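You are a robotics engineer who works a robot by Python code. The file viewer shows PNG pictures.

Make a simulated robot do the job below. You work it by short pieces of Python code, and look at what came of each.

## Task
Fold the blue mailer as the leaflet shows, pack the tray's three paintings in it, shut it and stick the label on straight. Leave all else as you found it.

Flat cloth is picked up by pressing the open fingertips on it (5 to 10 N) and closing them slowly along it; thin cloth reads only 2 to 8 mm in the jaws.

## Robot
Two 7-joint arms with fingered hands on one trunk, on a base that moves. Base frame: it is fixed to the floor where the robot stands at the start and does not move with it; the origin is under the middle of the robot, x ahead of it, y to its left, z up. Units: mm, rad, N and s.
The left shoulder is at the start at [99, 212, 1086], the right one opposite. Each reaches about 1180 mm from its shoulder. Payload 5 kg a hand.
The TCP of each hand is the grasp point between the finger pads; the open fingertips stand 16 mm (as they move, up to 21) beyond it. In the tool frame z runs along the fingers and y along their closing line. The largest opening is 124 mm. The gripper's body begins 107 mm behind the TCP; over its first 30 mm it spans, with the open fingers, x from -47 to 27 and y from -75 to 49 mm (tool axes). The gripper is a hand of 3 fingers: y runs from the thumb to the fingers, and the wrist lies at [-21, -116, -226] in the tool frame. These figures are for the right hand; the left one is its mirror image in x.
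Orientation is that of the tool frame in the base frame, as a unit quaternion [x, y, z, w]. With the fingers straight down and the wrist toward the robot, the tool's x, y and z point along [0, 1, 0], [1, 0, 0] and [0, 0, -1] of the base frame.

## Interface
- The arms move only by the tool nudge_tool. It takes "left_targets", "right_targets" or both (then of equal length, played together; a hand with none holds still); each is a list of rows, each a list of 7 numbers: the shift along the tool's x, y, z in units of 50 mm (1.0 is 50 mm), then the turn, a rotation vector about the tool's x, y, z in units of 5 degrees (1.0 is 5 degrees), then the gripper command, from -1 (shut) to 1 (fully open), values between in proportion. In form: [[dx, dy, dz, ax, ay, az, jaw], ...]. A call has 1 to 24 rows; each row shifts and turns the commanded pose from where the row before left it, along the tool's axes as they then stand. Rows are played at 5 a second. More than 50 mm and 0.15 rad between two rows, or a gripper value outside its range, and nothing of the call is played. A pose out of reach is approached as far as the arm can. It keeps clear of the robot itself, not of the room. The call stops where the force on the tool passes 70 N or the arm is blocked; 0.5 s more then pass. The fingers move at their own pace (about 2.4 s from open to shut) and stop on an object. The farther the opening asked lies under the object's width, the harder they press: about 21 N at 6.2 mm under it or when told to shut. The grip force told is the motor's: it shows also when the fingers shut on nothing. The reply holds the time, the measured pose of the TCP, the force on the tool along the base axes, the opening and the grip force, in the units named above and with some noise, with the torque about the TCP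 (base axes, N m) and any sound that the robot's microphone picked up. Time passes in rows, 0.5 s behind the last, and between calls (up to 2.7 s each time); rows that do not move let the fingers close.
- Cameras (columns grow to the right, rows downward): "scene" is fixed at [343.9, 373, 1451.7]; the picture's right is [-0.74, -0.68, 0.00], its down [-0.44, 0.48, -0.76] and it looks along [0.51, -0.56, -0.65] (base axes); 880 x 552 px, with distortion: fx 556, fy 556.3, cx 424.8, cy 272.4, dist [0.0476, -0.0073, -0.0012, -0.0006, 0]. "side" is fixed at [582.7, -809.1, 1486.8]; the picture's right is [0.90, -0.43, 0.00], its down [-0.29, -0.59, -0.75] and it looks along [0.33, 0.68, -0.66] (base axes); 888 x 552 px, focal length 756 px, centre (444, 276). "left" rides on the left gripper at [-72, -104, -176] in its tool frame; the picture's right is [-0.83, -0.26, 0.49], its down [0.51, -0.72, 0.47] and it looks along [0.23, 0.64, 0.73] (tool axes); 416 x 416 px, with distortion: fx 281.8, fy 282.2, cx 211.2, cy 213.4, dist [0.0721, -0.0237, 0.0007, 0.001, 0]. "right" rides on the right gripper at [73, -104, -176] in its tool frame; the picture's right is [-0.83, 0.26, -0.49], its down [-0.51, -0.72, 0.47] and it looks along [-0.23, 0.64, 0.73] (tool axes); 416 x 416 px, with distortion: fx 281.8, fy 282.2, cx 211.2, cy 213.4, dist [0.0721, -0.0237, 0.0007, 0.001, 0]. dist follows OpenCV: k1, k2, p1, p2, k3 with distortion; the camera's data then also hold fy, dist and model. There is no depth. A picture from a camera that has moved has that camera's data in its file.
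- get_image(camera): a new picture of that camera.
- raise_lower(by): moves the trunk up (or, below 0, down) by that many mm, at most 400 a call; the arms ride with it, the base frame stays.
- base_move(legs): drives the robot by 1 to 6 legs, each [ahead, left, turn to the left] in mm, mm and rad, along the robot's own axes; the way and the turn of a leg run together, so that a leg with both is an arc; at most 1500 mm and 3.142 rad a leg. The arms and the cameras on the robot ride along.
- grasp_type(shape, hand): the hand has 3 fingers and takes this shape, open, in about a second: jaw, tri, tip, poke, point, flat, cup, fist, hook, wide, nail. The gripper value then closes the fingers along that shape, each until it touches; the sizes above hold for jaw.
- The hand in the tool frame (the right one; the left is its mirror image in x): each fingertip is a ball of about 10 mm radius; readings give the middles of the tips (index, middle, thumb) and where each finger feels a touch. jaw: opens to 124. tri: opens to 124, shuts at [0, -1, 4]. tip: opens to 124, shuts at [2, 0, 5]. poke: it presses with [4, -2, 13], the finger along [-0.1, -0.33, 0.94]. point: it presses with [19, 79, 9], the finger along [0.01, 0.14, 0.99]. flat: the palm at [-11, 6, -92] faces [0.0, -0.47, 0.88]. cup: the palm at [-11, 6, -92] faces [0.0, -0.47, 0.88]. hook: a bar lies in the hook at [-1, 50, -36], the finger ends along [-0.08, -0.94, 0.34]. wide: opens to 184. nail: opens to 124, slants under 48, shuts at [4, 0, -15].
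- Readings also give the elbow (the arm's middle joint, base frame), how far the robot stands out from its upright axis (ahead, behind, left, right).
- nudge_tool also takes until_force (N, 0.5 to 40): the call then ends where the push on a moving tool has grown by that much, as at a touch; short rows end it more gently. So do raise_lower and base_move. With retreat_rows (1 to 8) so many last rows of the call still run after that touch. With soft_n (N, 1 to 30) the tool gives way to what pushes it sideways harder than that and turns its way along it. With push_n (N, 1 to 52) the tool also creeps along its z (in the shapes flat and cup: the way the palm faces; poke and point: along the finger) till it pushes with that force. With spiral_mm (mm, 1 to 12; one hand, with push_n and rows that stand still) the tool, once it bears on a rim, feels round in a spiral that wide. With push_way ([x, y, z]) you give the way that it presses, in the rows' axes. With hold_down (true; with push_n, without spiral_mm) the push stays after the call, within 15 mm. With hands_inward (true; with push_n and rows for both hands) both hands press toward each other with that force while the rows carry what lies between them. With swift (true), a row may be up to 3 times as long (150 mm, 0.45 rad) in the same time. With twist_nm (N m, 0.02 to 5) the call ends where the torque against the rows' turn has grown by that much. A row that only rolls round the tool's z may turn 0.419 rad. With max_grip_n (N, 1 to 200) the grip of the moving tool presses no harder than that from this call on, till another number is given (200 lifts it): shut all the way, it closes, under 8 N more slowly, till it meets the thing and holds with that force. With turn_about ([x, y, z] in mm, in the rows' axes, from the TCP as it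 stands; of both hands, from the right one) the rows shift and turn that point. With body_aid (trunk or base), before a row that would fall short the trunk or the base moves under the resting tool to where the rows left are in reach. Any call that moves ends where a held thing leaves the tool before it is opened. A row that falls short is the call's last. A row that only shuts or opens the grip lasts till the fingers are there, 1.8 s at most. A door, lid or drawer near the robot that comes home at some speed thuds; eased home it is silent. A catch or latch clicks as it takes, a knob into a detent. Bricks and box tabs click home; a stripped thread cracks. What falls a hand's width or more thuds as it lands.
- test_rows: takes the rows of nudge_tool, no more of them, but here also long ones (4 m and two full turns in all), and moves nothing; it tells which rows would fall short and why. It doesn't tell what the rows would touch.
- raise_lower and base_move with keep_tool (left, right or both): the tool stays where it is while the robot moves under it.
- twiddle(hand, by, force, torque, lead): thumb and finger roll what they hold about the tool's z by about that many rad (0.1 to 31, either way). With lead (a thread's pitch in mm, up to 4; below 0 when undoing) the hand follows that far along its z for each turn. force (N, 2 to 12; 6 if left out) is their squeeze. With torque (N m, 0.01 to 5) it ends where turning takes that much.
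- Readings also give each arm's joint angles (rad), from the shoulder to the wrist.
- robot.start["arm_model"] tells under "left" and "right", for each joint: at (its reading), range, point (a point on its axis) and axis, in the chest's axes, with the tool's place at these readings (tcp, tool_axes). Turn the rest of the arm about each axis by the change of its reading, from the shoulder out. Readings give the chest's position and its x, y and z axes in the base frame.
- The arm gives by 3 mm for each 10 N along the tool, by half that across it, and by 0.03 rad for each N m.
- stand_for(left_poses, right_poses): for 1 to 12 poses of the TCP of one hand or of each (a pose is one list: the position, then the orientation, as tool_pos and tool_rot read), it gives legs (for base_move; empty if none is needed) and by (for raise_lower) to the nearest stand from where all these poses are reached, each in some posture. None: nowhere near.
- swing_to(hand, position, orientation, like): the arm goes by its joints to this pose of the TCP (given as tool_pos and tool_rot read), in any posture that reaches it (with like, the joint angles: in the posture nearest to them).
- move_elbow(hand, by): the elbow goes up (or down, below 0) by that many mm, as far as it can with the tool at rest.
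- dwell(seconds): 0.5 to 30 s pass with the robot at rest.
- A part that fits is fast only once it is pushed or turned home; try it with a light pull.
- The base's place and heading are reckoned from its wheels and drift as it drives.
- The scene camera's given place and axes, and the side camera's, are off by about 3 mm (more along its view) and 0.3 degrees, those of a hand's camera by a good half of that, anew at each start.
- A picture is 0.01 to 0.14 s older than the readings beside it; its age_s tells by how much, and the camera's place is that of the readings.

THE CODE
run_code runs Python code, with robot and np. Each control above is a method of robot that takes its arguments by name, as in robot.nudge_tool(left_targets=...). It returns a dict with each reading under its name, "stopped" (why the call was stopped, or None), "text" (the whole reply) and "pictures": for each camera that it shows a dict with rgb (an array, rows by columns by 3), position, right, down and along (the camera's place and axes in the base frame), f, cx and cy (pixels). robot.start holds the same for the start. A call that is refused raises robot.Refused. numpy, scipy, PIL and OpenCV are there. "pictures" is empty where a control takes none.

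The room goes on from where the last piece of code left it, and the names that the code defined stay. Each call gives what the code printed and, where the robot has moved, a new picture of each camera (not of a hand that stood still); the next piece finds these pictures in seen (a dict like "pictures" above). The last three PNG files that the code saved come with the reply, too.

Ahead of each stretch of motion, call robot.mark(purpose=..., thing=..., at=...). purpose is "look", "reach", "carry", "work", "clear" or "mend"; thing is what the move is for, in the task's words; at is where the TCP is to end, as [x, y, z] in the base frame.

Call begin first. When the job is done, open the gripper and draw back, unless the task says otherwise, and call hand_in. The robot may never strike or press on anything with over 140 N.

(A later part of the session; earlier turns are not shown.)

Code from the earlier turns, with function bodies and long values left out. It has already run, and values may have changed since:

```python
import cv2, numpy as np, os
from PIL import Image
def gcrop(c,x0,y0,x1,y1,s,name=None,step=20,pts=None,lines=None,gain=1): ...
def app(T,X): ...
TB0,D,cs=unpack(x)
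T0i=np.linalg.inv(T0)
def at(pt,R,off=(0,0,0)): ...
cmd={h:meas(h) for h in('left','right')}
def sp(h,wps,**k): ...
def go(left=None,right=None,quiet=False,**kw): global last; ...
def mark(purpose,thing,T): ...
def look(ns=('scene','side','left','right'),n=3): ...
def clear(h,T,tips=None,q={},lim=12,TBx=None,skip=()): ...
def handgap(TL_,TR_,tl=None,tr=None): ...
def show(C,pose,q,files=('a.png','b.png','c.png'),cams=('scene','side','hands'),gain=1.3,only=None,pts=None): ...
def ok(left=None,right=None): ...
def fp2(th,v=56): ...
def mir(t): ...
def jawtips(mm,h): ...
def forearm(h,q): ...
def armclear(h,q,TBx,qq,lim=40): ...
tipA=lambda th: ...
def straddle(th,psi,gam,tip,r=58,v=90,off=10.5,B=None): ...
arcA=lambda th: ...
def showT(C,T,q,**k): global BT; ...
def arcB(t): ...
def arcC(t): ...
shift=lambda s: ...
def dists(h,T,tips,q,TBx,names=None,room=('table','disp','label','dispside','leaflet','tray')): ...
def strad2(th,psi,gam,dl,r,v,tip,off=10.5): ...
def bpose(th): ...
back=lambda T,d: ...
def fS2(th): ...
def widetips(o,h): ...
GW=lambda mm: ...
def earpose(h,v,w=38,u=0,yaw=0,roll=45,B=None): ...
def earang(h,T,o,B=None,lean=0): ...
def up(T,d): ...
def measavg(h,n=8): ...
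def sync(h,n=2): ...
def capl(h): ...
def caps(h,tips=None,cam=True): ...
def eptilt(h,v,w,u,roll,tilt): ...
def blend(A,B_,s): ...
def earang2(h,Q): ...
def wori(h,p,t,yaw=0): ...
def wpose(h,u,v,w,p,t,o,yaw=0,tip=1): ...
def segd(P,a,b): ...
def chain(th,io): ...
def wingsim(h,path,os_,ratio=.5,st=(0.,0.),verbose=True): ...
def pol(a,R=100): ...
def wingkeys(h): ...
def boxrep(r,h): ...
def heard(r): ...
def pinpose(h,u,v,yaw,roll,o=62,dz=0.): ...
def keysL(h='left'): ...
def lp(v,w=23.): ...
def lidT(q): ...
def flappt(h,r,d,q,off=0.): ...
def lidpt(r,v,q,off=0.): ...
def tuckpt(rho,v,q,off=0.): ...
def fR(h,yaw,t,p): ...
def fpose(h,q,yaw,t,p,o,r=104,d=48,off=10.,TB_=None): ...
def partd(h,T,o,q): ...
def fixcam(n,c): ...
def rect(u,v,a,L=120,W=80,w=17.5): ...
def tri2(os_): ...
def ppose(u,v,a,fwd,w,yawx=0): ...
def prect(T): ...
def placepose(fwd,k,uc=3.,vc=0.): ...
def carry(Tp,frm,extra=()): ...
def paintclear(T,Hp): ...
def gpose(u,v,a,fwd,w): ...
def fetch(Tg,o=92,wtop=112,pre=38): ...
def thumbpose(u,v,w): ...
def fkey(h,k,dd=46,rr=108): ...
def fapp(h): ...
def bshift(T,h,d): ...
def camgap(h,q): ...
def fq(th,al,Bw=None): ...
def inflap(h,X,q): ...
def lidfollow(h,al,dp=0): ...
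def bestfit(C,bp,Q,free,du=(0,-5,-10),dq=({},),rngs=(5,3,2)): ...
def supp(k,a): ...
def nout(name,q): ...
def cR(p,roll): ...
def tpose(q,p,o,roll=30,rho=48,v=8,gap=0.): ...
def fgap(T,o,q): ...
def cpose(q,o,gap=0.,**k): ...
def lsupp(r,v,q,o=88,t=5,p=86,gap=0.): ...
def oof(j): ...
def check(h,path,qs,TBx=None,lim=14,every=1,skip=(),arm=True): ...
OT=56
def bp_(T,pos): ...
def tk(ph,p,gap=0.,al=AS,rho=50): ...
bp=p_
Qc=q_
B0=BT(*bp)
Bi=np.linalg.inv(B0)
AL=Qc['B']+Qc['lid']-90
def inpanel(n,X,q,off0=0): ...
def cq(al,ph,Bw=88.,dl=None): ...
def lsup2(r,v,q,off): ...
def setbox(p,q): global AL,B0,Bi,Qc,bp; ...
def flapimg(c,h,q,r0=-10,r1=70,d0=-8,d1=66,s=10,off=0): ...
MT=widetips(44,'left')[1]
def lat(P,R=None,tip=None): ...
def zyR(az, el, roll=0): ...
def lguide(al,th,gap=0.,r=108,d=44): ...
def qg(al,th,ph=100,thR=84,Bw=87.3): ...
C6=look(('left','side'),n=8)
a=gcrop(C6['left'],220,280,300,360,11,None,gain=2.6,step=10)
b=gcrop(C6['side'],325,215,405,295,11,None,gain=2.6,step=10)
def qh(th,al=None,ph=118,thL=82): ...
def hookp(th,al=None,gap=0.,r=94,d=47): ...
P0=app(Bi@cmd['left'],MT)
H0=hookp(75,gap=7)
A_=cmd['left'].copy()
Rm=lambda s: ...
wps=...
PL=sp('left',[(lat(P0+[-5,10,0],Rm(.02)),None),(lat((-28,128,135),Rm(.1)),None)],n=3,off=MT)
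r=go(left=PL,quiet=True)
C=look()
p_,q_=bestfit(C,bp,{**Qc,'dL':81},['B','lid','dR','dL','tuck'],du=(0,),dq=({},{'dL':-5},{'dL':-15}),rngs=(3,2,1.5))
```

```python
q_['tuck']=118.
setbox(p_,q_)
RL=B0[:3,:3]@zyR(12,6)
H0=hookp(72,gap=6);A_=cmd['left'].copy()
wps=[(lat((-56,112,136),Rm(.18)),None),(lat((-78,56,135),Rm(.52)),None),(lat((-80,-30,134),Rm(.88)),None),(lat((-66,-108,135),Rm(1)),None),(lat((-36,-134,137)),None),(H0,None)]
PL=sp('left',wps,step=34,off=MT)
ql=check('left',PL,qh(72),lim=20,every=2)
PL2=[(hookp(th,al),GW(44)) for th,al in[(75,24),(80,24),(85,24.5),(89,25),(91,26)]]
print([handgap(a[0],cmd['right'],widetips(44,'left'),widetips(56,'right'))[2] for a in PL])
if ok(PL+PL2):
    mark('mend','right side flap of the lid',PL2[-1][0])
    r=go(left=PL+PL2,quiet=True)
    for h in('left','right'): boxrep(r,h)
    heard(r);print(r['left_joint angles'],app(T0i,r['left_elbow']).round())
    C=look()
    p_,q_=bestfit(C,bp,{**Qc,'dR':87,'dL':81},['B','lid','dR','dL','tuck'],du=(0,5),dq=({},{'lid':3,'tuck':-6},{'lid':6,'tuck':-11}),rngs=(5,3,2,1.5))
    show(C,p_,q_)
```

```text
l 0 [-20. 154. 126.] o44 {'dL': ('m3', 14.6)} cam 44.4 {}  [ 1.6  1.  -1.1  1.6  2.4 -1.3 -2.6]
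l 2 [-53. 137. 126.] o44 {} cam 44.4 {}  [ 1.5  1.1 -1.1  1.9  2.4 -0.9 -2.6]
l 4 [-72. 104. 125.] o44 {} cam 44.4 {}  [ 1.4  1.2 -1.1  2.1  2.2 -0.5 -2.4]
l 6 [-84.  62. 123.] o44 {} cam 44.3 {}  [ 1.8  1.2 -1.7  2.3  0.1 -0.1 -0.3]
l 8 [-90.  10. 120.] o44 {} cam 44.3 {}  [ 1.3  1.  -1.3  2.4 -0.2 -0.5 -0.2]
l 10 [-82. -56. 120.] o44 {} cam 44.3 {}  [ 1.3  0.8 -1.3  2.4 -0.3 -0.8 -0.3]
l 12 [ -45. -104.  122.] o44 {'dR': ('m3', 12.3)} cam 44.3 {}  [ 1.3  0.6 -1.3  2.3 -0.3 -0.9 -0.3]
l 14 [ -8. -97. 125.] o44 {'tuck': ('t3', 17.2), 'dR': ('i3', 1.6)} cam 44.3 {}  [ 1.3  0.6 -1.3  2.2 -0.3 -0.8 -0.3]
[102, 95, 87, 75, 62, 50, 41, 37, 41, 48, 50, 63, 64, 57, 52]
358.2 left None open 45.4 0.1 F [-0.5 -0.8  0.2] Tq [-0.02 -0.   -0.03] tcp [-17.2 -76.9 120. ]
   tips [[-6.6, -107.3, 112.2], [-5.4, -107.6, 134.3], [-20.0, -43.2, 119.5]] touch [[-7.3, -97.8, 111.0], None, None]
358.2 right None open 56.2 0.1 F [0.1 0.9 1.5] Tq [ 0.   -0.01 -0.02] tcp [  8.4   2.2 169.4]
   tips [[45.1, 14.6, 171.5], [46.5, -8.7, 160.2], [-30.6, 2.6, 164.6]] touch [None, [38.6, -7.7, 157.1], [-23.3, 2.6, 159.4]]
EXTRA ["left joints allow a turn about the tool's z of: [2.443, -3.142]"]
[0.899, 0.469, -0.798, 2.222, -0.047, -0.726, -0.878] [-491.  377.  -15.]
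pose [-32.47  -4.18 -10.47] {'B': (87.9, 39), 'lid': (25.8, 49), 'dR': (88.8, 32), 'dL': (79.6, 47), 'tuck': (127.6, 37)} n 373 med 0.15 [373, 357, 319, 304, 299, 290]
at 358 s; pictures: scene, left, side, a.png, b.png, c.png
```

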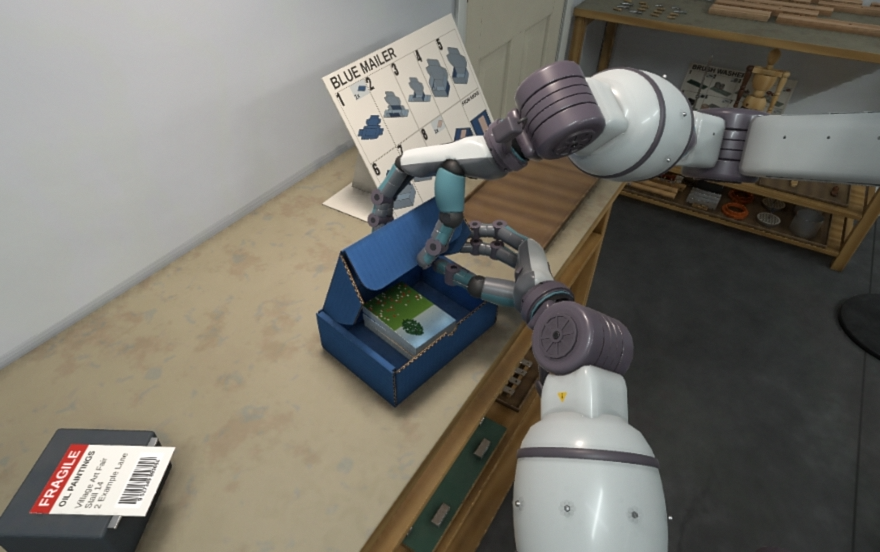

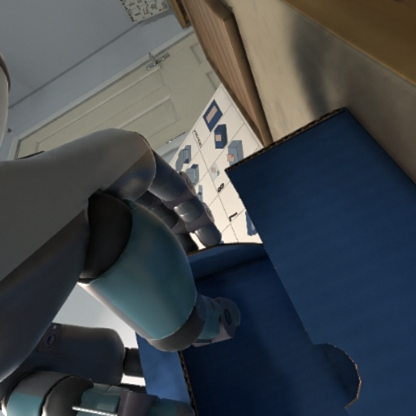

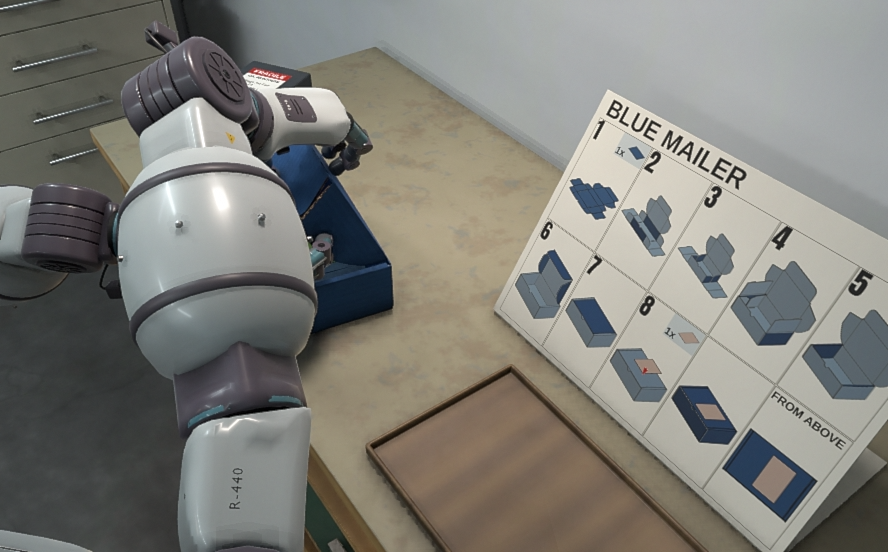

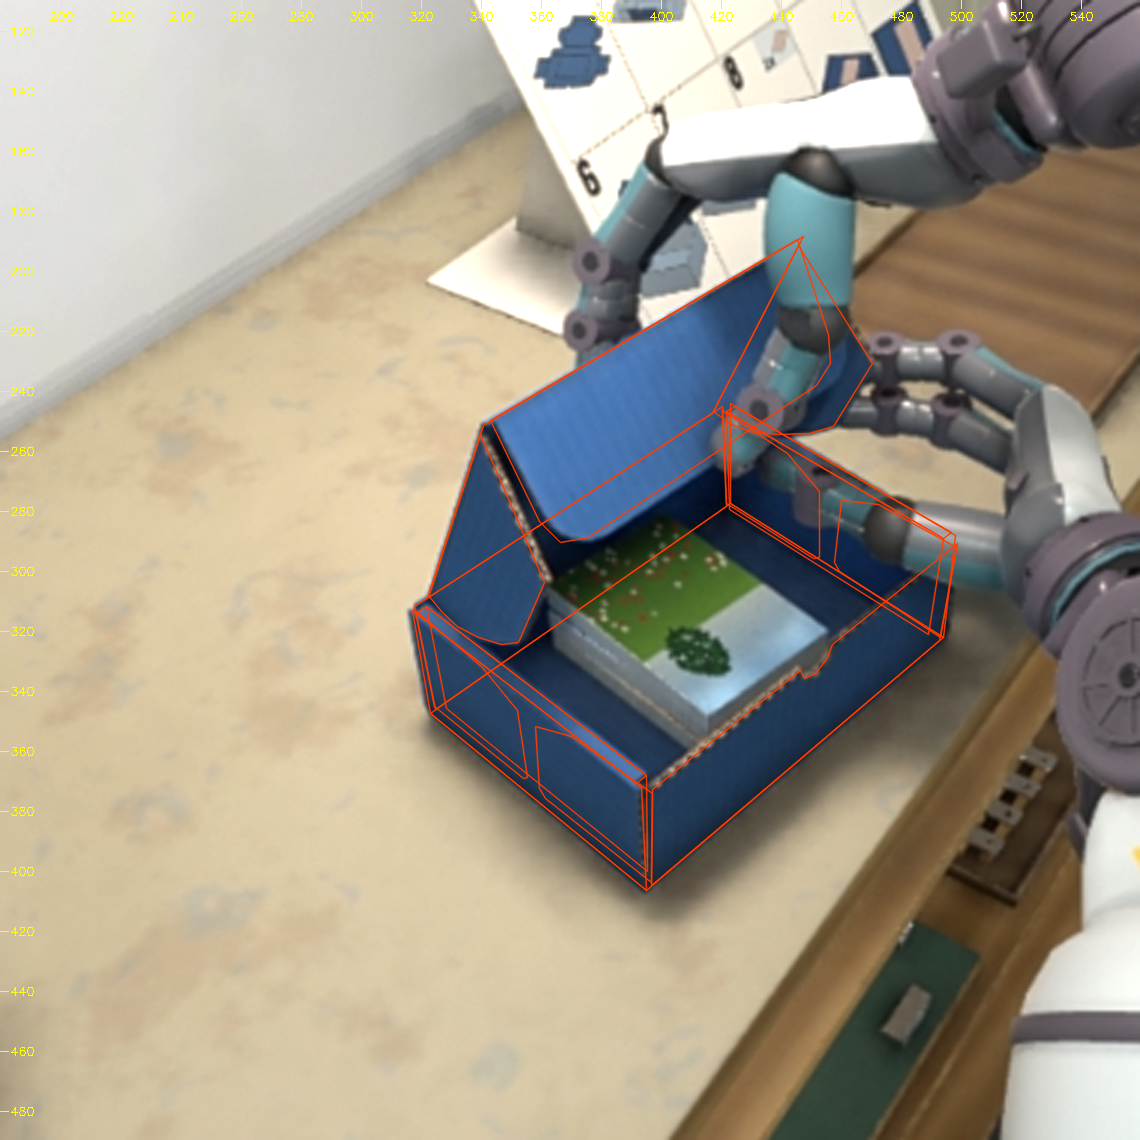

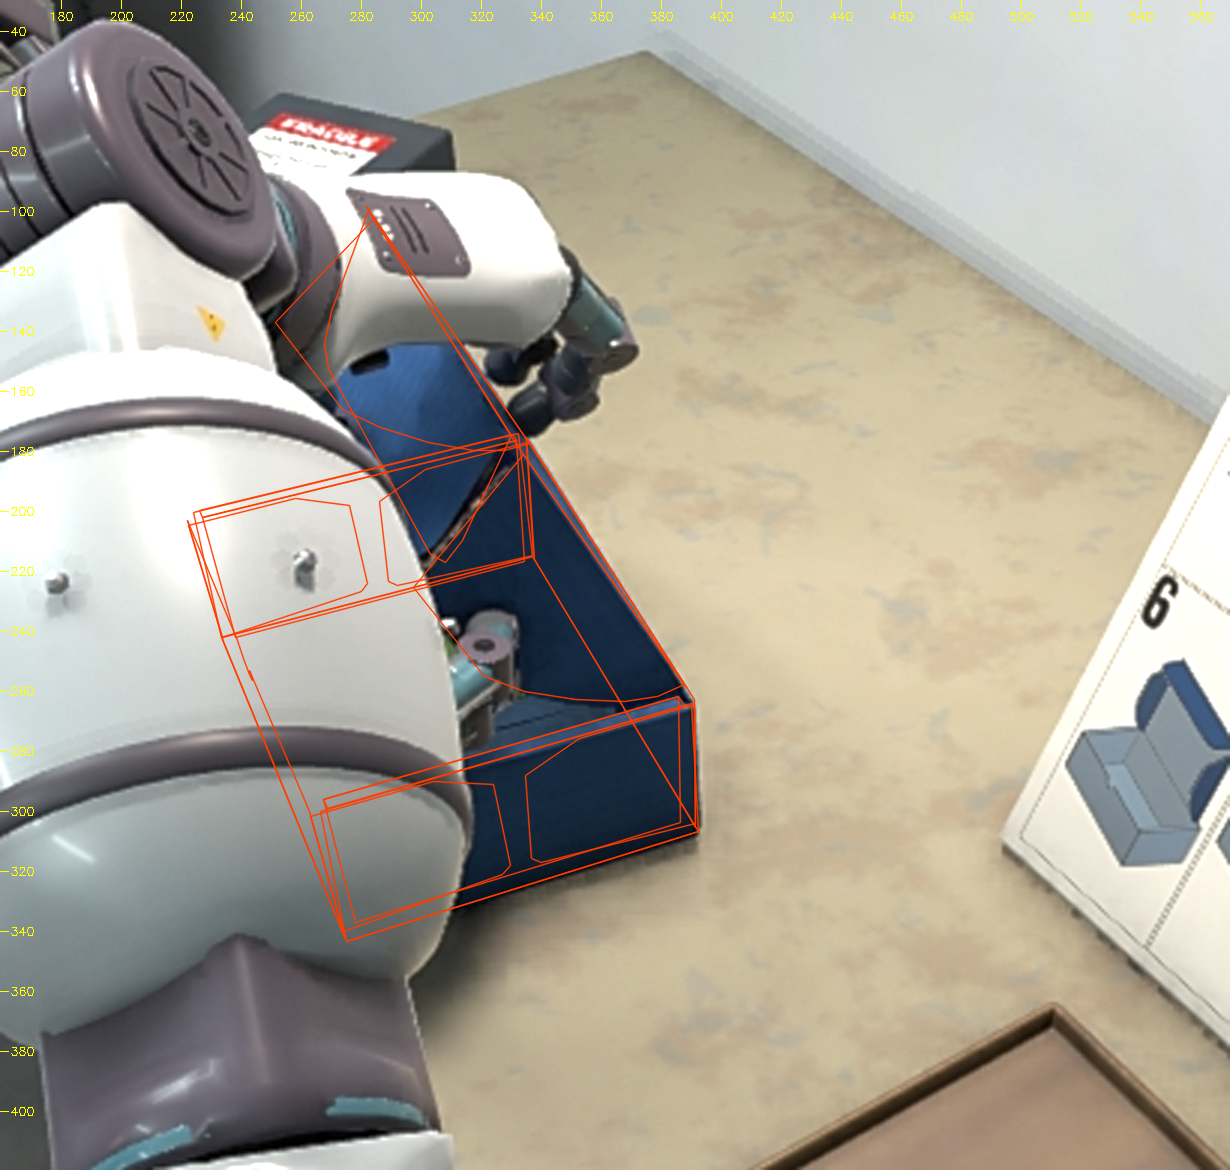

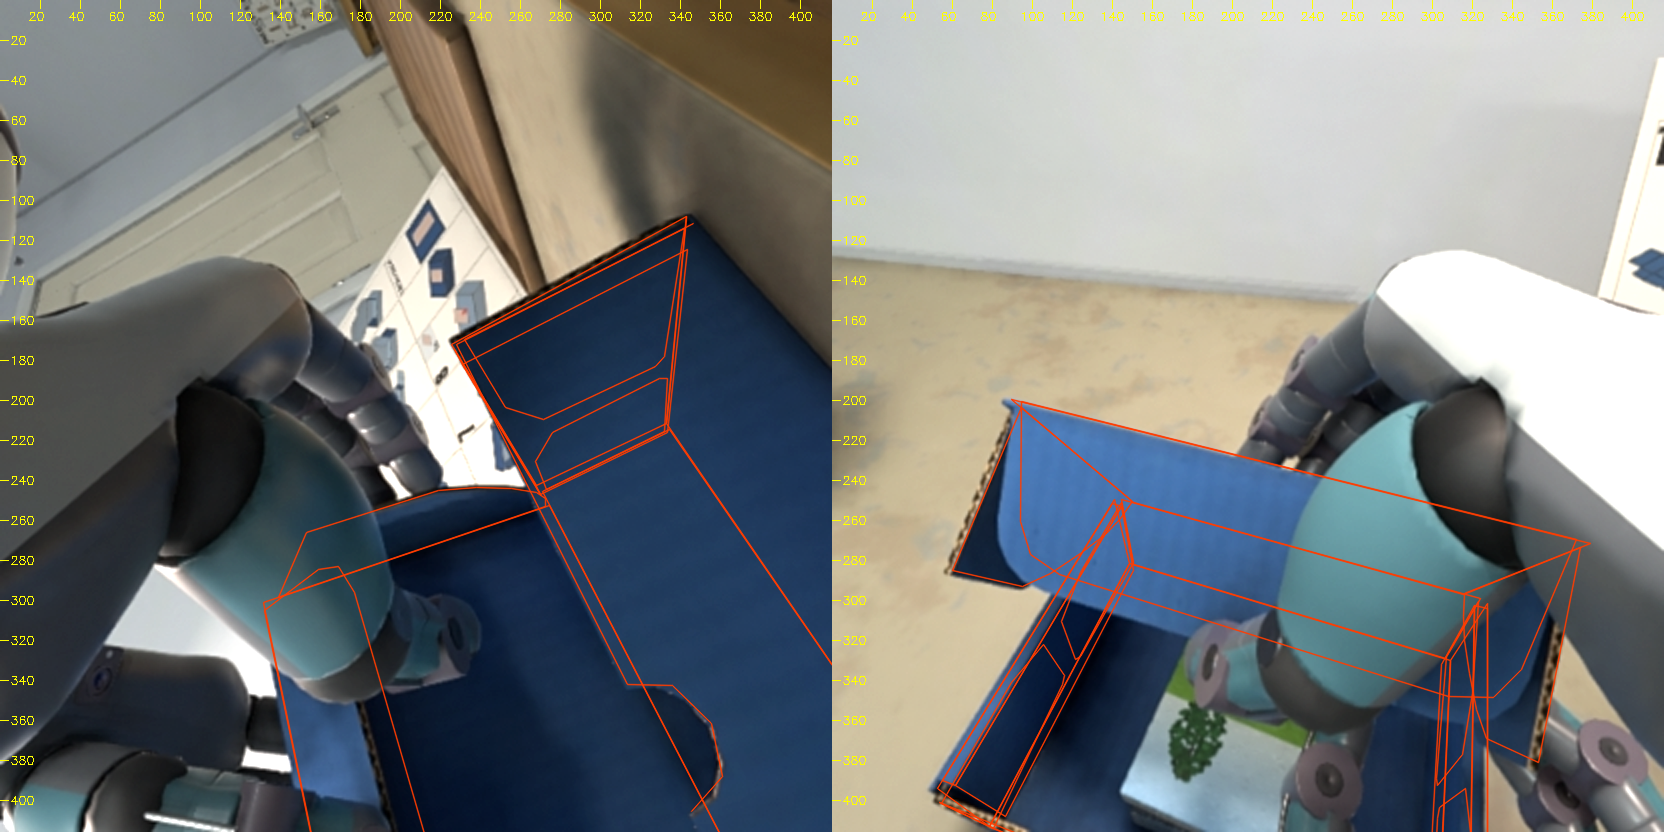

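```python
q_['tuck']=120.
setbox(p_,q_);print(AL)
TT=widetips(OT,'right')
print('thumb',inpanel('tuck',app(cmd['right'],TT[2]),Qc),'mid',inpanel('lid',app(cmd['right'],TT[1]),Qc),fgap(cmd['right'],OT,Qc))
def LT(al,Bw=87.9): return B0@lidT(cq(al,0,Bw))
rel0=np.linalg.inv(LT(AL))@cmd['right']
T1,p1=cpose(qh(88,35,115),OT,gap=-1.,rho=47,v=3);print(p1,fgap(T1,OT,qh(88,35,115)))
rel1=np.linalg.inv(LT(35))@T1
als=[25,27,29,31,33,35]
PR=[(LT(a)@blend(rel0,rel1,(a-AL)/(35-AL)),GW(OT)) for a in als]
PL=[(hookp(89,a-.5,r=97,d=44),GW(44)) for a in als]
for (TL,_),(TRr,_),a in zip(PL,PR,als):
    q=qh(88,a,120-5*(a-AL)/(35-AL));print(a,clear('left',TL,widetips(44,'left'),q,25,B0),handgap(TL,TRr,widetips(44,'left'),TT))
if ok(PL,PR):
    mark('work','lid',PR[-1][0])
    r=go(left=PL,right=PR,quiet=True)
    for h in('left','right'): boxrep(r,h)
    C=look()
    p_,q_=bestfit(C,bp,{**qh(88,33,118,84)},['B','lid','dR','dL','tuck'],du=(0,-6),dq=({},{'lid':-3,'tuck':5},{'lid':-7,'tuck':9}),rngs=(5,3,2,1.5))
    show(C,p_,q_,files=('a.png','c.png'),cams=('scene','hands'))
```

```text
23.725551838099562
thumb [63.6  2.  12.8] mid [93.5 -8.   6.8] [(np.float64(0.7), 106), (np.float64(-3.0), 94)]
-0.97383704741659 [(np.float64(6.6), 97), (np.float64(-1.0), 87)]
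25 {'tuck': ('t3', 14.7), 'dR': ('m3', -1.7)} ('t2', 't3', 37)
27 {'tuck': ('t3', 14.4), 'dR': ('m3', -1.7)} ('t2', 't3', 38)
29 {'tuck': ('t3', 14.1), 'dR': ('m3', -1.7)} ('t2', 't3', 39)
31 {'tuck': ('t3', 13.7), 'oR': ('i3', 23.8), 'sR': ('i3', 23.8), 'iR': ('i3', 24.4), 'dR': ('m3', -1.7)} ('t2', 't3', 41)
33 {'tuck': ('t3', 13.1), 'oR': ('i3', 20.7), 'sR': ('i3', 20.7), 'iR': ('i3', 21.3), 'dR': ('m3', -1.7)} ('t2', 't3', 42)
35 {'tuck': ('t3', 12.5), 'oR': ('i3', 17.6), 'sR': ('i3', 17.6), 'iR': ('i3', 18.3), 'dR': ('m3', -1.7)} ('t2', 't3', 44)
359.9 left None open 45.2 0.0 F [-1.4 -0.7 -0.3] Tq [ 0.01 -0.01 -0.05] tcp [-25.5 -78.1 111.5]
   tips [[-14.9, -108.4, 103.7], [-13.4, -108.2, 127.4], [-28.4, -44.3, 111.0]] touch [[-15.7, -99.5, 102.6], None, None]
359.9 right None open 57.0 0.1 F [2.1 0.6 6.5] Tq [-0.08 -0.27  0.03] tcp [  1.6   0.4 164. ]
   tips [[38.7, 11.6, 163.7], [40.6, -11.4, 152.3], [-38.2, 0.8, 160.1]] touch [None, [35.4, -10.7, 144.4], [-30.0, 1.8, 156.4]]
pose [-38.31  -3.02 -11.54] {'B': (88.2, 37), 'lid': (29.0, 55), 'dR': (88.3, 19), 'dL': (81.0, 42), 'tuck': (130.7, 31)} n 346 med 0.14 [346, 338, 323, 315, 301, 253]
at 360 s; pictures: scene, right, left, side, a.png, c.png
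```

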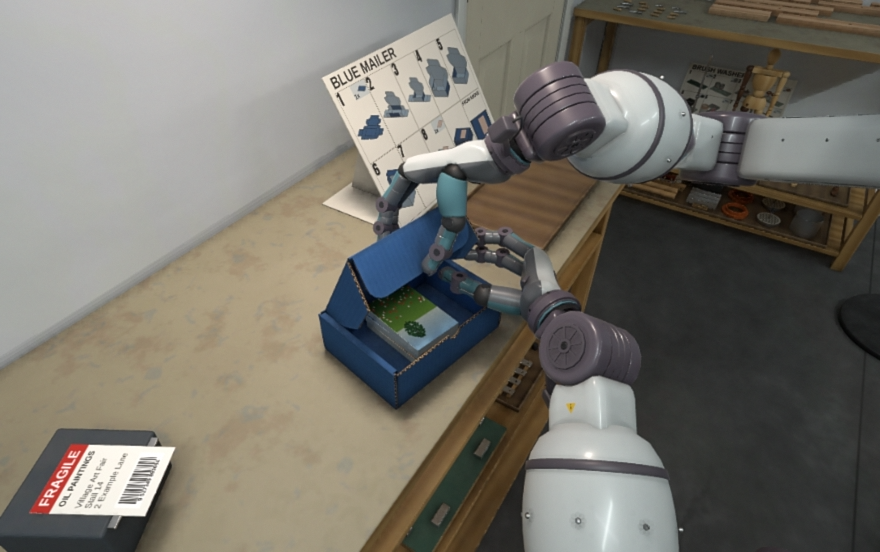

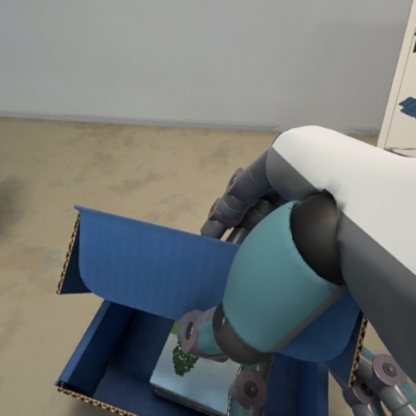

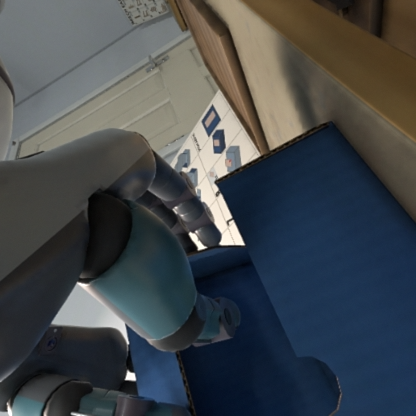

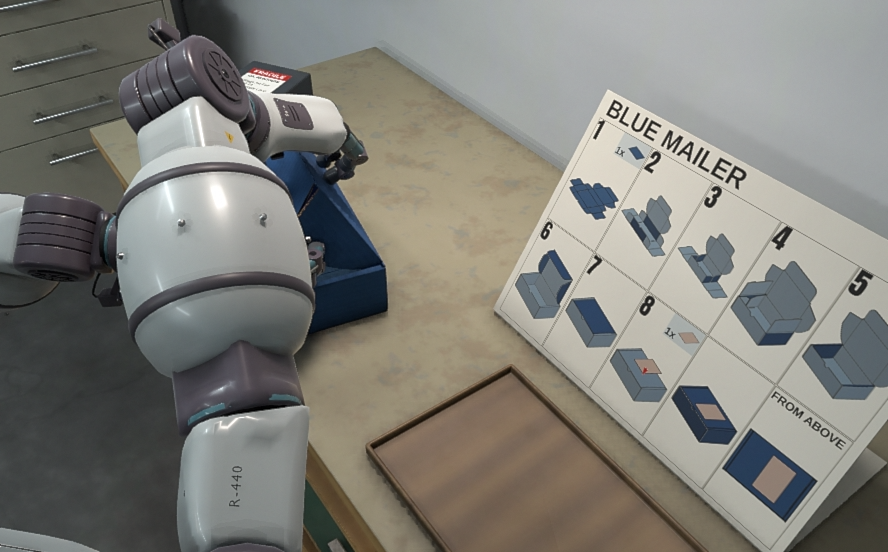

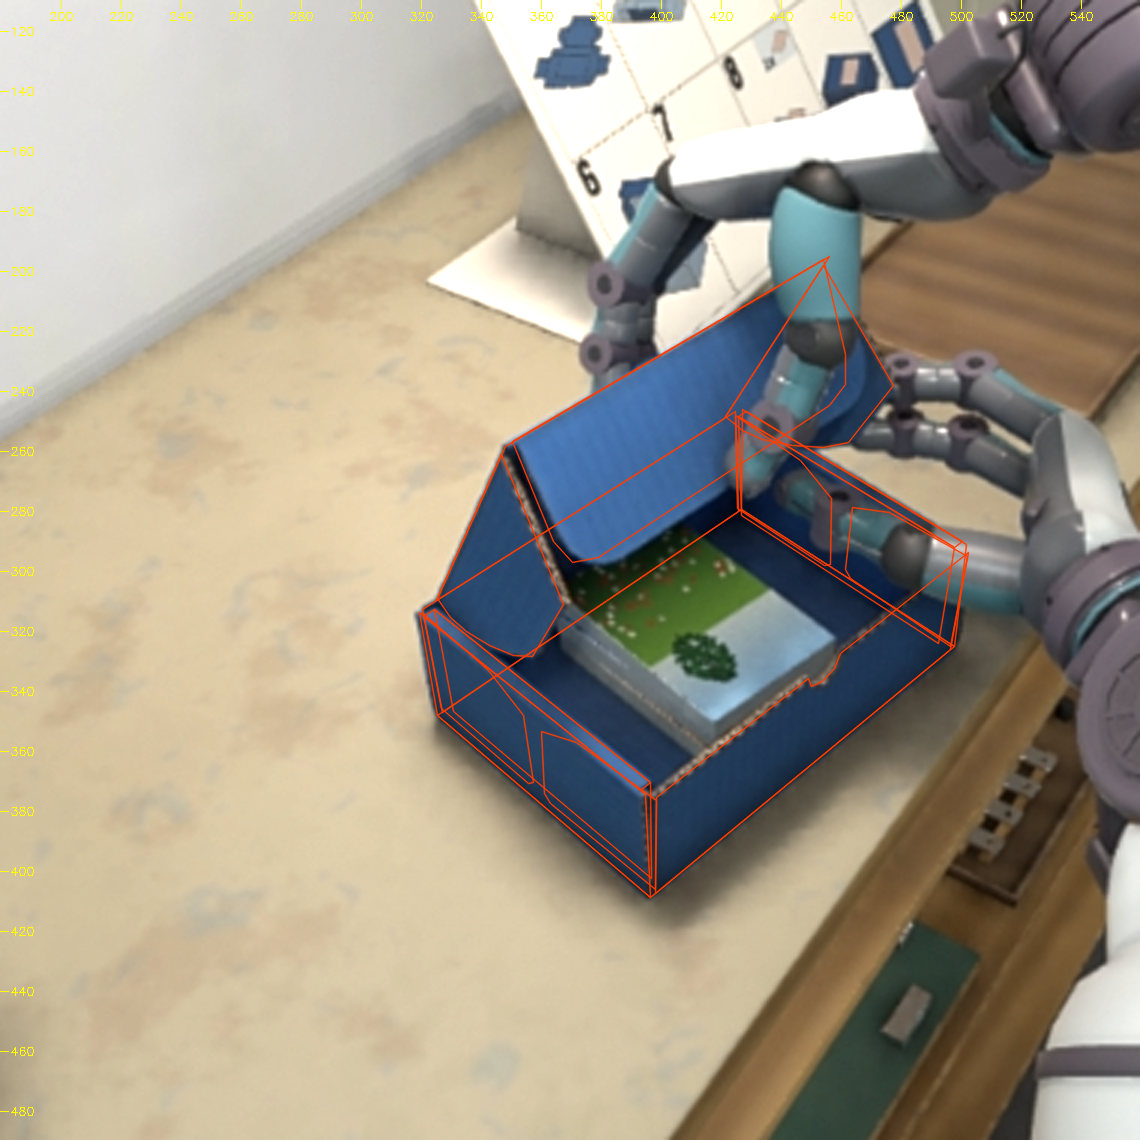

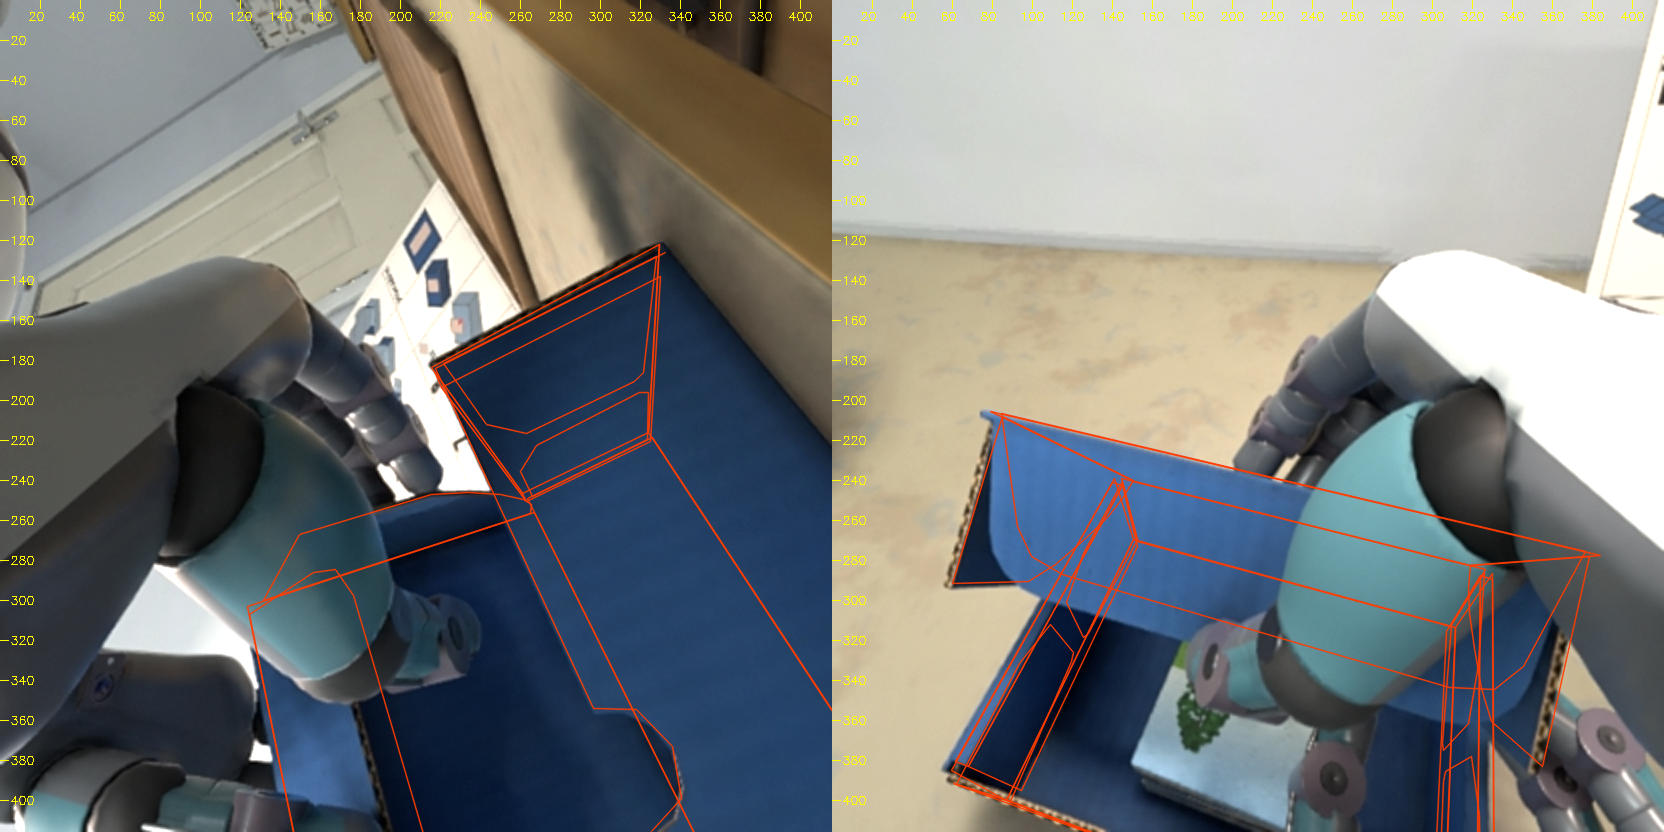

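```python
q_['tuck']=120.
setbox(p_,q_);print(AL)
LTp=widetips(44,'left')
def brace(gap,w=46,v=-36,el=15,az=-3.5):
    R=zyR(az,el);n=np.array([1.,0,0]);s=supp(1,R.T@n)
    uw=-D['a']-w/np.tan(np.radians(Qc['F']))-1
    return B0@at((uw-s-gap,v,w),R,LTp[1])
BR0=brace(0);print([app(Bi@BR0,t).round(1) for t in LTp],clear('left',BR0,LTp,Qc,40,B0))
P0=app(Bi@cmd['left'],MT);print(P0)
A_=cmd['left'].copy();Rm=lambda s:blend(A_,BR0,s)[:3,:3]
wps=[(lat(P0+[-10,-8,0],Rm(0)),None),(lat((-62,-110,124),Rm(.15)),None),(lat((-108,-84,108),Rm(.5)),None),(lat((-116,-50,66),Rm(.9)),None),(brace(12),None),(brace(1),None)]
PL=sp('left',wps,step=30,off=MT)
ql=check('left',PL,qh(82,AL,120),lim=22)
print([handgap(a[0],cmd['right'],LTp,TT)[2] for a in PL],ok(PL))
```

```text
27.17987038669189
[array([-99.2, -35.6,  22. ]), array([-92.3, -36. ,  46. ]), array([-94.4,  28.3,  31.1])] {'floor': ('i3', 20.0), 'F': ('m3', 1.6), 'table': ('i3', 12.5)}
[  -3.52821906 -108.49469376  125.86125484]
l 0 [-28. -87. 110.] o44 {'oR': ('i3', 18.9), 'sR': ('i3', 18.9), 'iR': ('i3', 21.1), 'dR': ('m3', -0.2)} cam 44.3 {}  [ 0.8  0.5 -0.8  2.3 -0.1 -0.7 -0.9]
l 1 [-55. -85. 110.] o44 {'oR': ('i3', 17.8), 'sR': ('i3', 17.8), 'iR': ('i3', 19.8), 'dR': ('m3', 12.7)} cam 44.3 {}  [ 0.8  0.5 -0.8  2.3 -0.1 -0.7 -0.9]
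l 2 [-82. -77. 108.] o44 {'F': ('i3', 17.6), 'eFR': ('i3', 19.4), 'oR': ('i3', 15.0), 'sR': ('i3', 15.0), 'iR': ('i3', 15.7)} cam 44.3 {}  [ 0.8  0.6 -0.8  2.4 -0.  -0.7 -0.9]
l 3 [-108.  -65.  101.] o44 {'F': ('i3', 18.0), 'eFR': ('i3', 21.4)} cam 44.3 {}  [ 0.8  0.7 -0.8  2.4  0.  -0.7 -0.9]
l 4 [-119.  -48.   90.] o44 {} cam 44.3 {}  [ 0.8  0.8 -0.8  2.4  0.1 -0.6 -0.8]
l 5 [-122.  -29.   68.] o44 {} cam 44.3 {}  [ 0.8  0.9 -0.8  2.4  0.2 -0.5 -0.9]
l 6 [-123.  -13.   45.] o44 {} cam 44.3 {}  [ 0.8  0.9 -0.9  2.3  0.3 -0.4 -0.9]
l 7 [-110.   -3.   32.] o44 {'F': ('m3', 12.6), 'table': ('i3', 12.5)} cam 44.3 {}  [ 0.9  1.  -0.9  2.3  0.3 -0.3 -0.9]
l 8 [-100.   -4.   32.] o44 {'floor': ('i3', 20.7), 'F': ('m3', 2.6), 'table': ('i3', 12.5)} cam 44.3 {}  [ 0.9  1.  -0.9  2.3  0.3 -0.3 -0.9]
[51, 54, 62, 77, 87, 101, 115, 115, 110] True
at 360 s; pictures: scene, side
```

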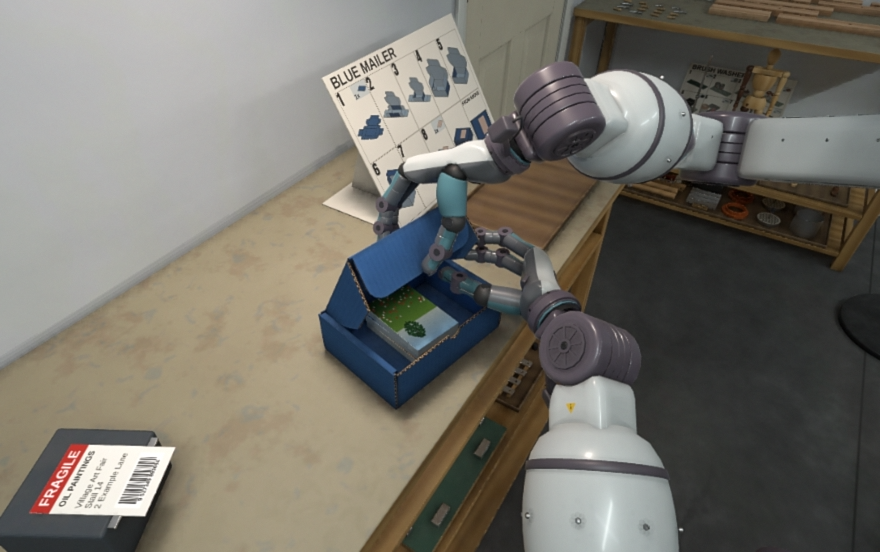

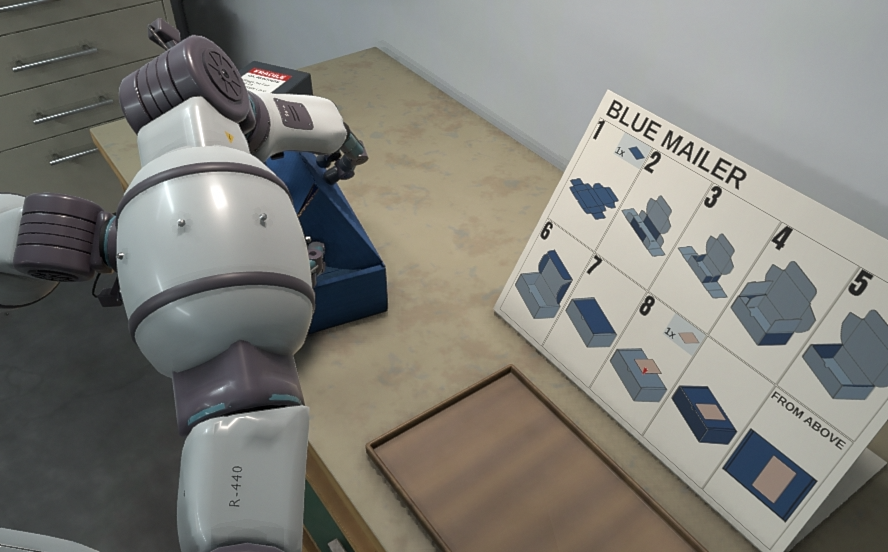

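```python
mark('reach','front wall of the mailer',PL[-1][0])
r=go(left=PL,quiet=True)
for h in('left','right'): boxrep(r,h)
C=look()
p_,q_=bestfit(C,bp,{**Qc,'dR':82},['B','F','lid','dR','dL'],du=(0,-3),dq=({},{'lid':-2}),rngs=(4,2,1.5))
show(C,p_,q_)
```

```text
362.2 left None open 45.1 0.1 F [-1.5 -0.1 -0.6] Tq [-0.03 -0.03 -0.01] tcp [-101.2   -3.1   33.2]
   tips [[-100.2, -35.1, 25.0], [-95.1, -35.4, 48.1], [-95.1, 30.2, 31.9]] touch [None, [-82.7, -33.3, 50.5], None]
362.2 right None open 55.2 0.0 F [ 1.6 -0.9  4.4] Tq [-0.04 -0.15  0.02] tcp [  7.7   1.4 162.8]
   tips [[44.6, 13.2, 162.4], [44.5, -9.2, 152.2], [-29.8, 2.5, 160.4]] touch [None, [40.0, -8.8, 142.9], [-22.3, 2.8, 156.3]]
pose [-39.96  -2.74 -12.17] {'B': (88.8, 41), 'F': (85.8, 66), 'lid': (28.4, 54), 'dR': (82.4, 23), 'dL': (80.8, 41)} n 356 med 0.12 [356, 343, 321, 300]
at 362 s; pictures: scene, left, side, a.png, b.png, c.png
```

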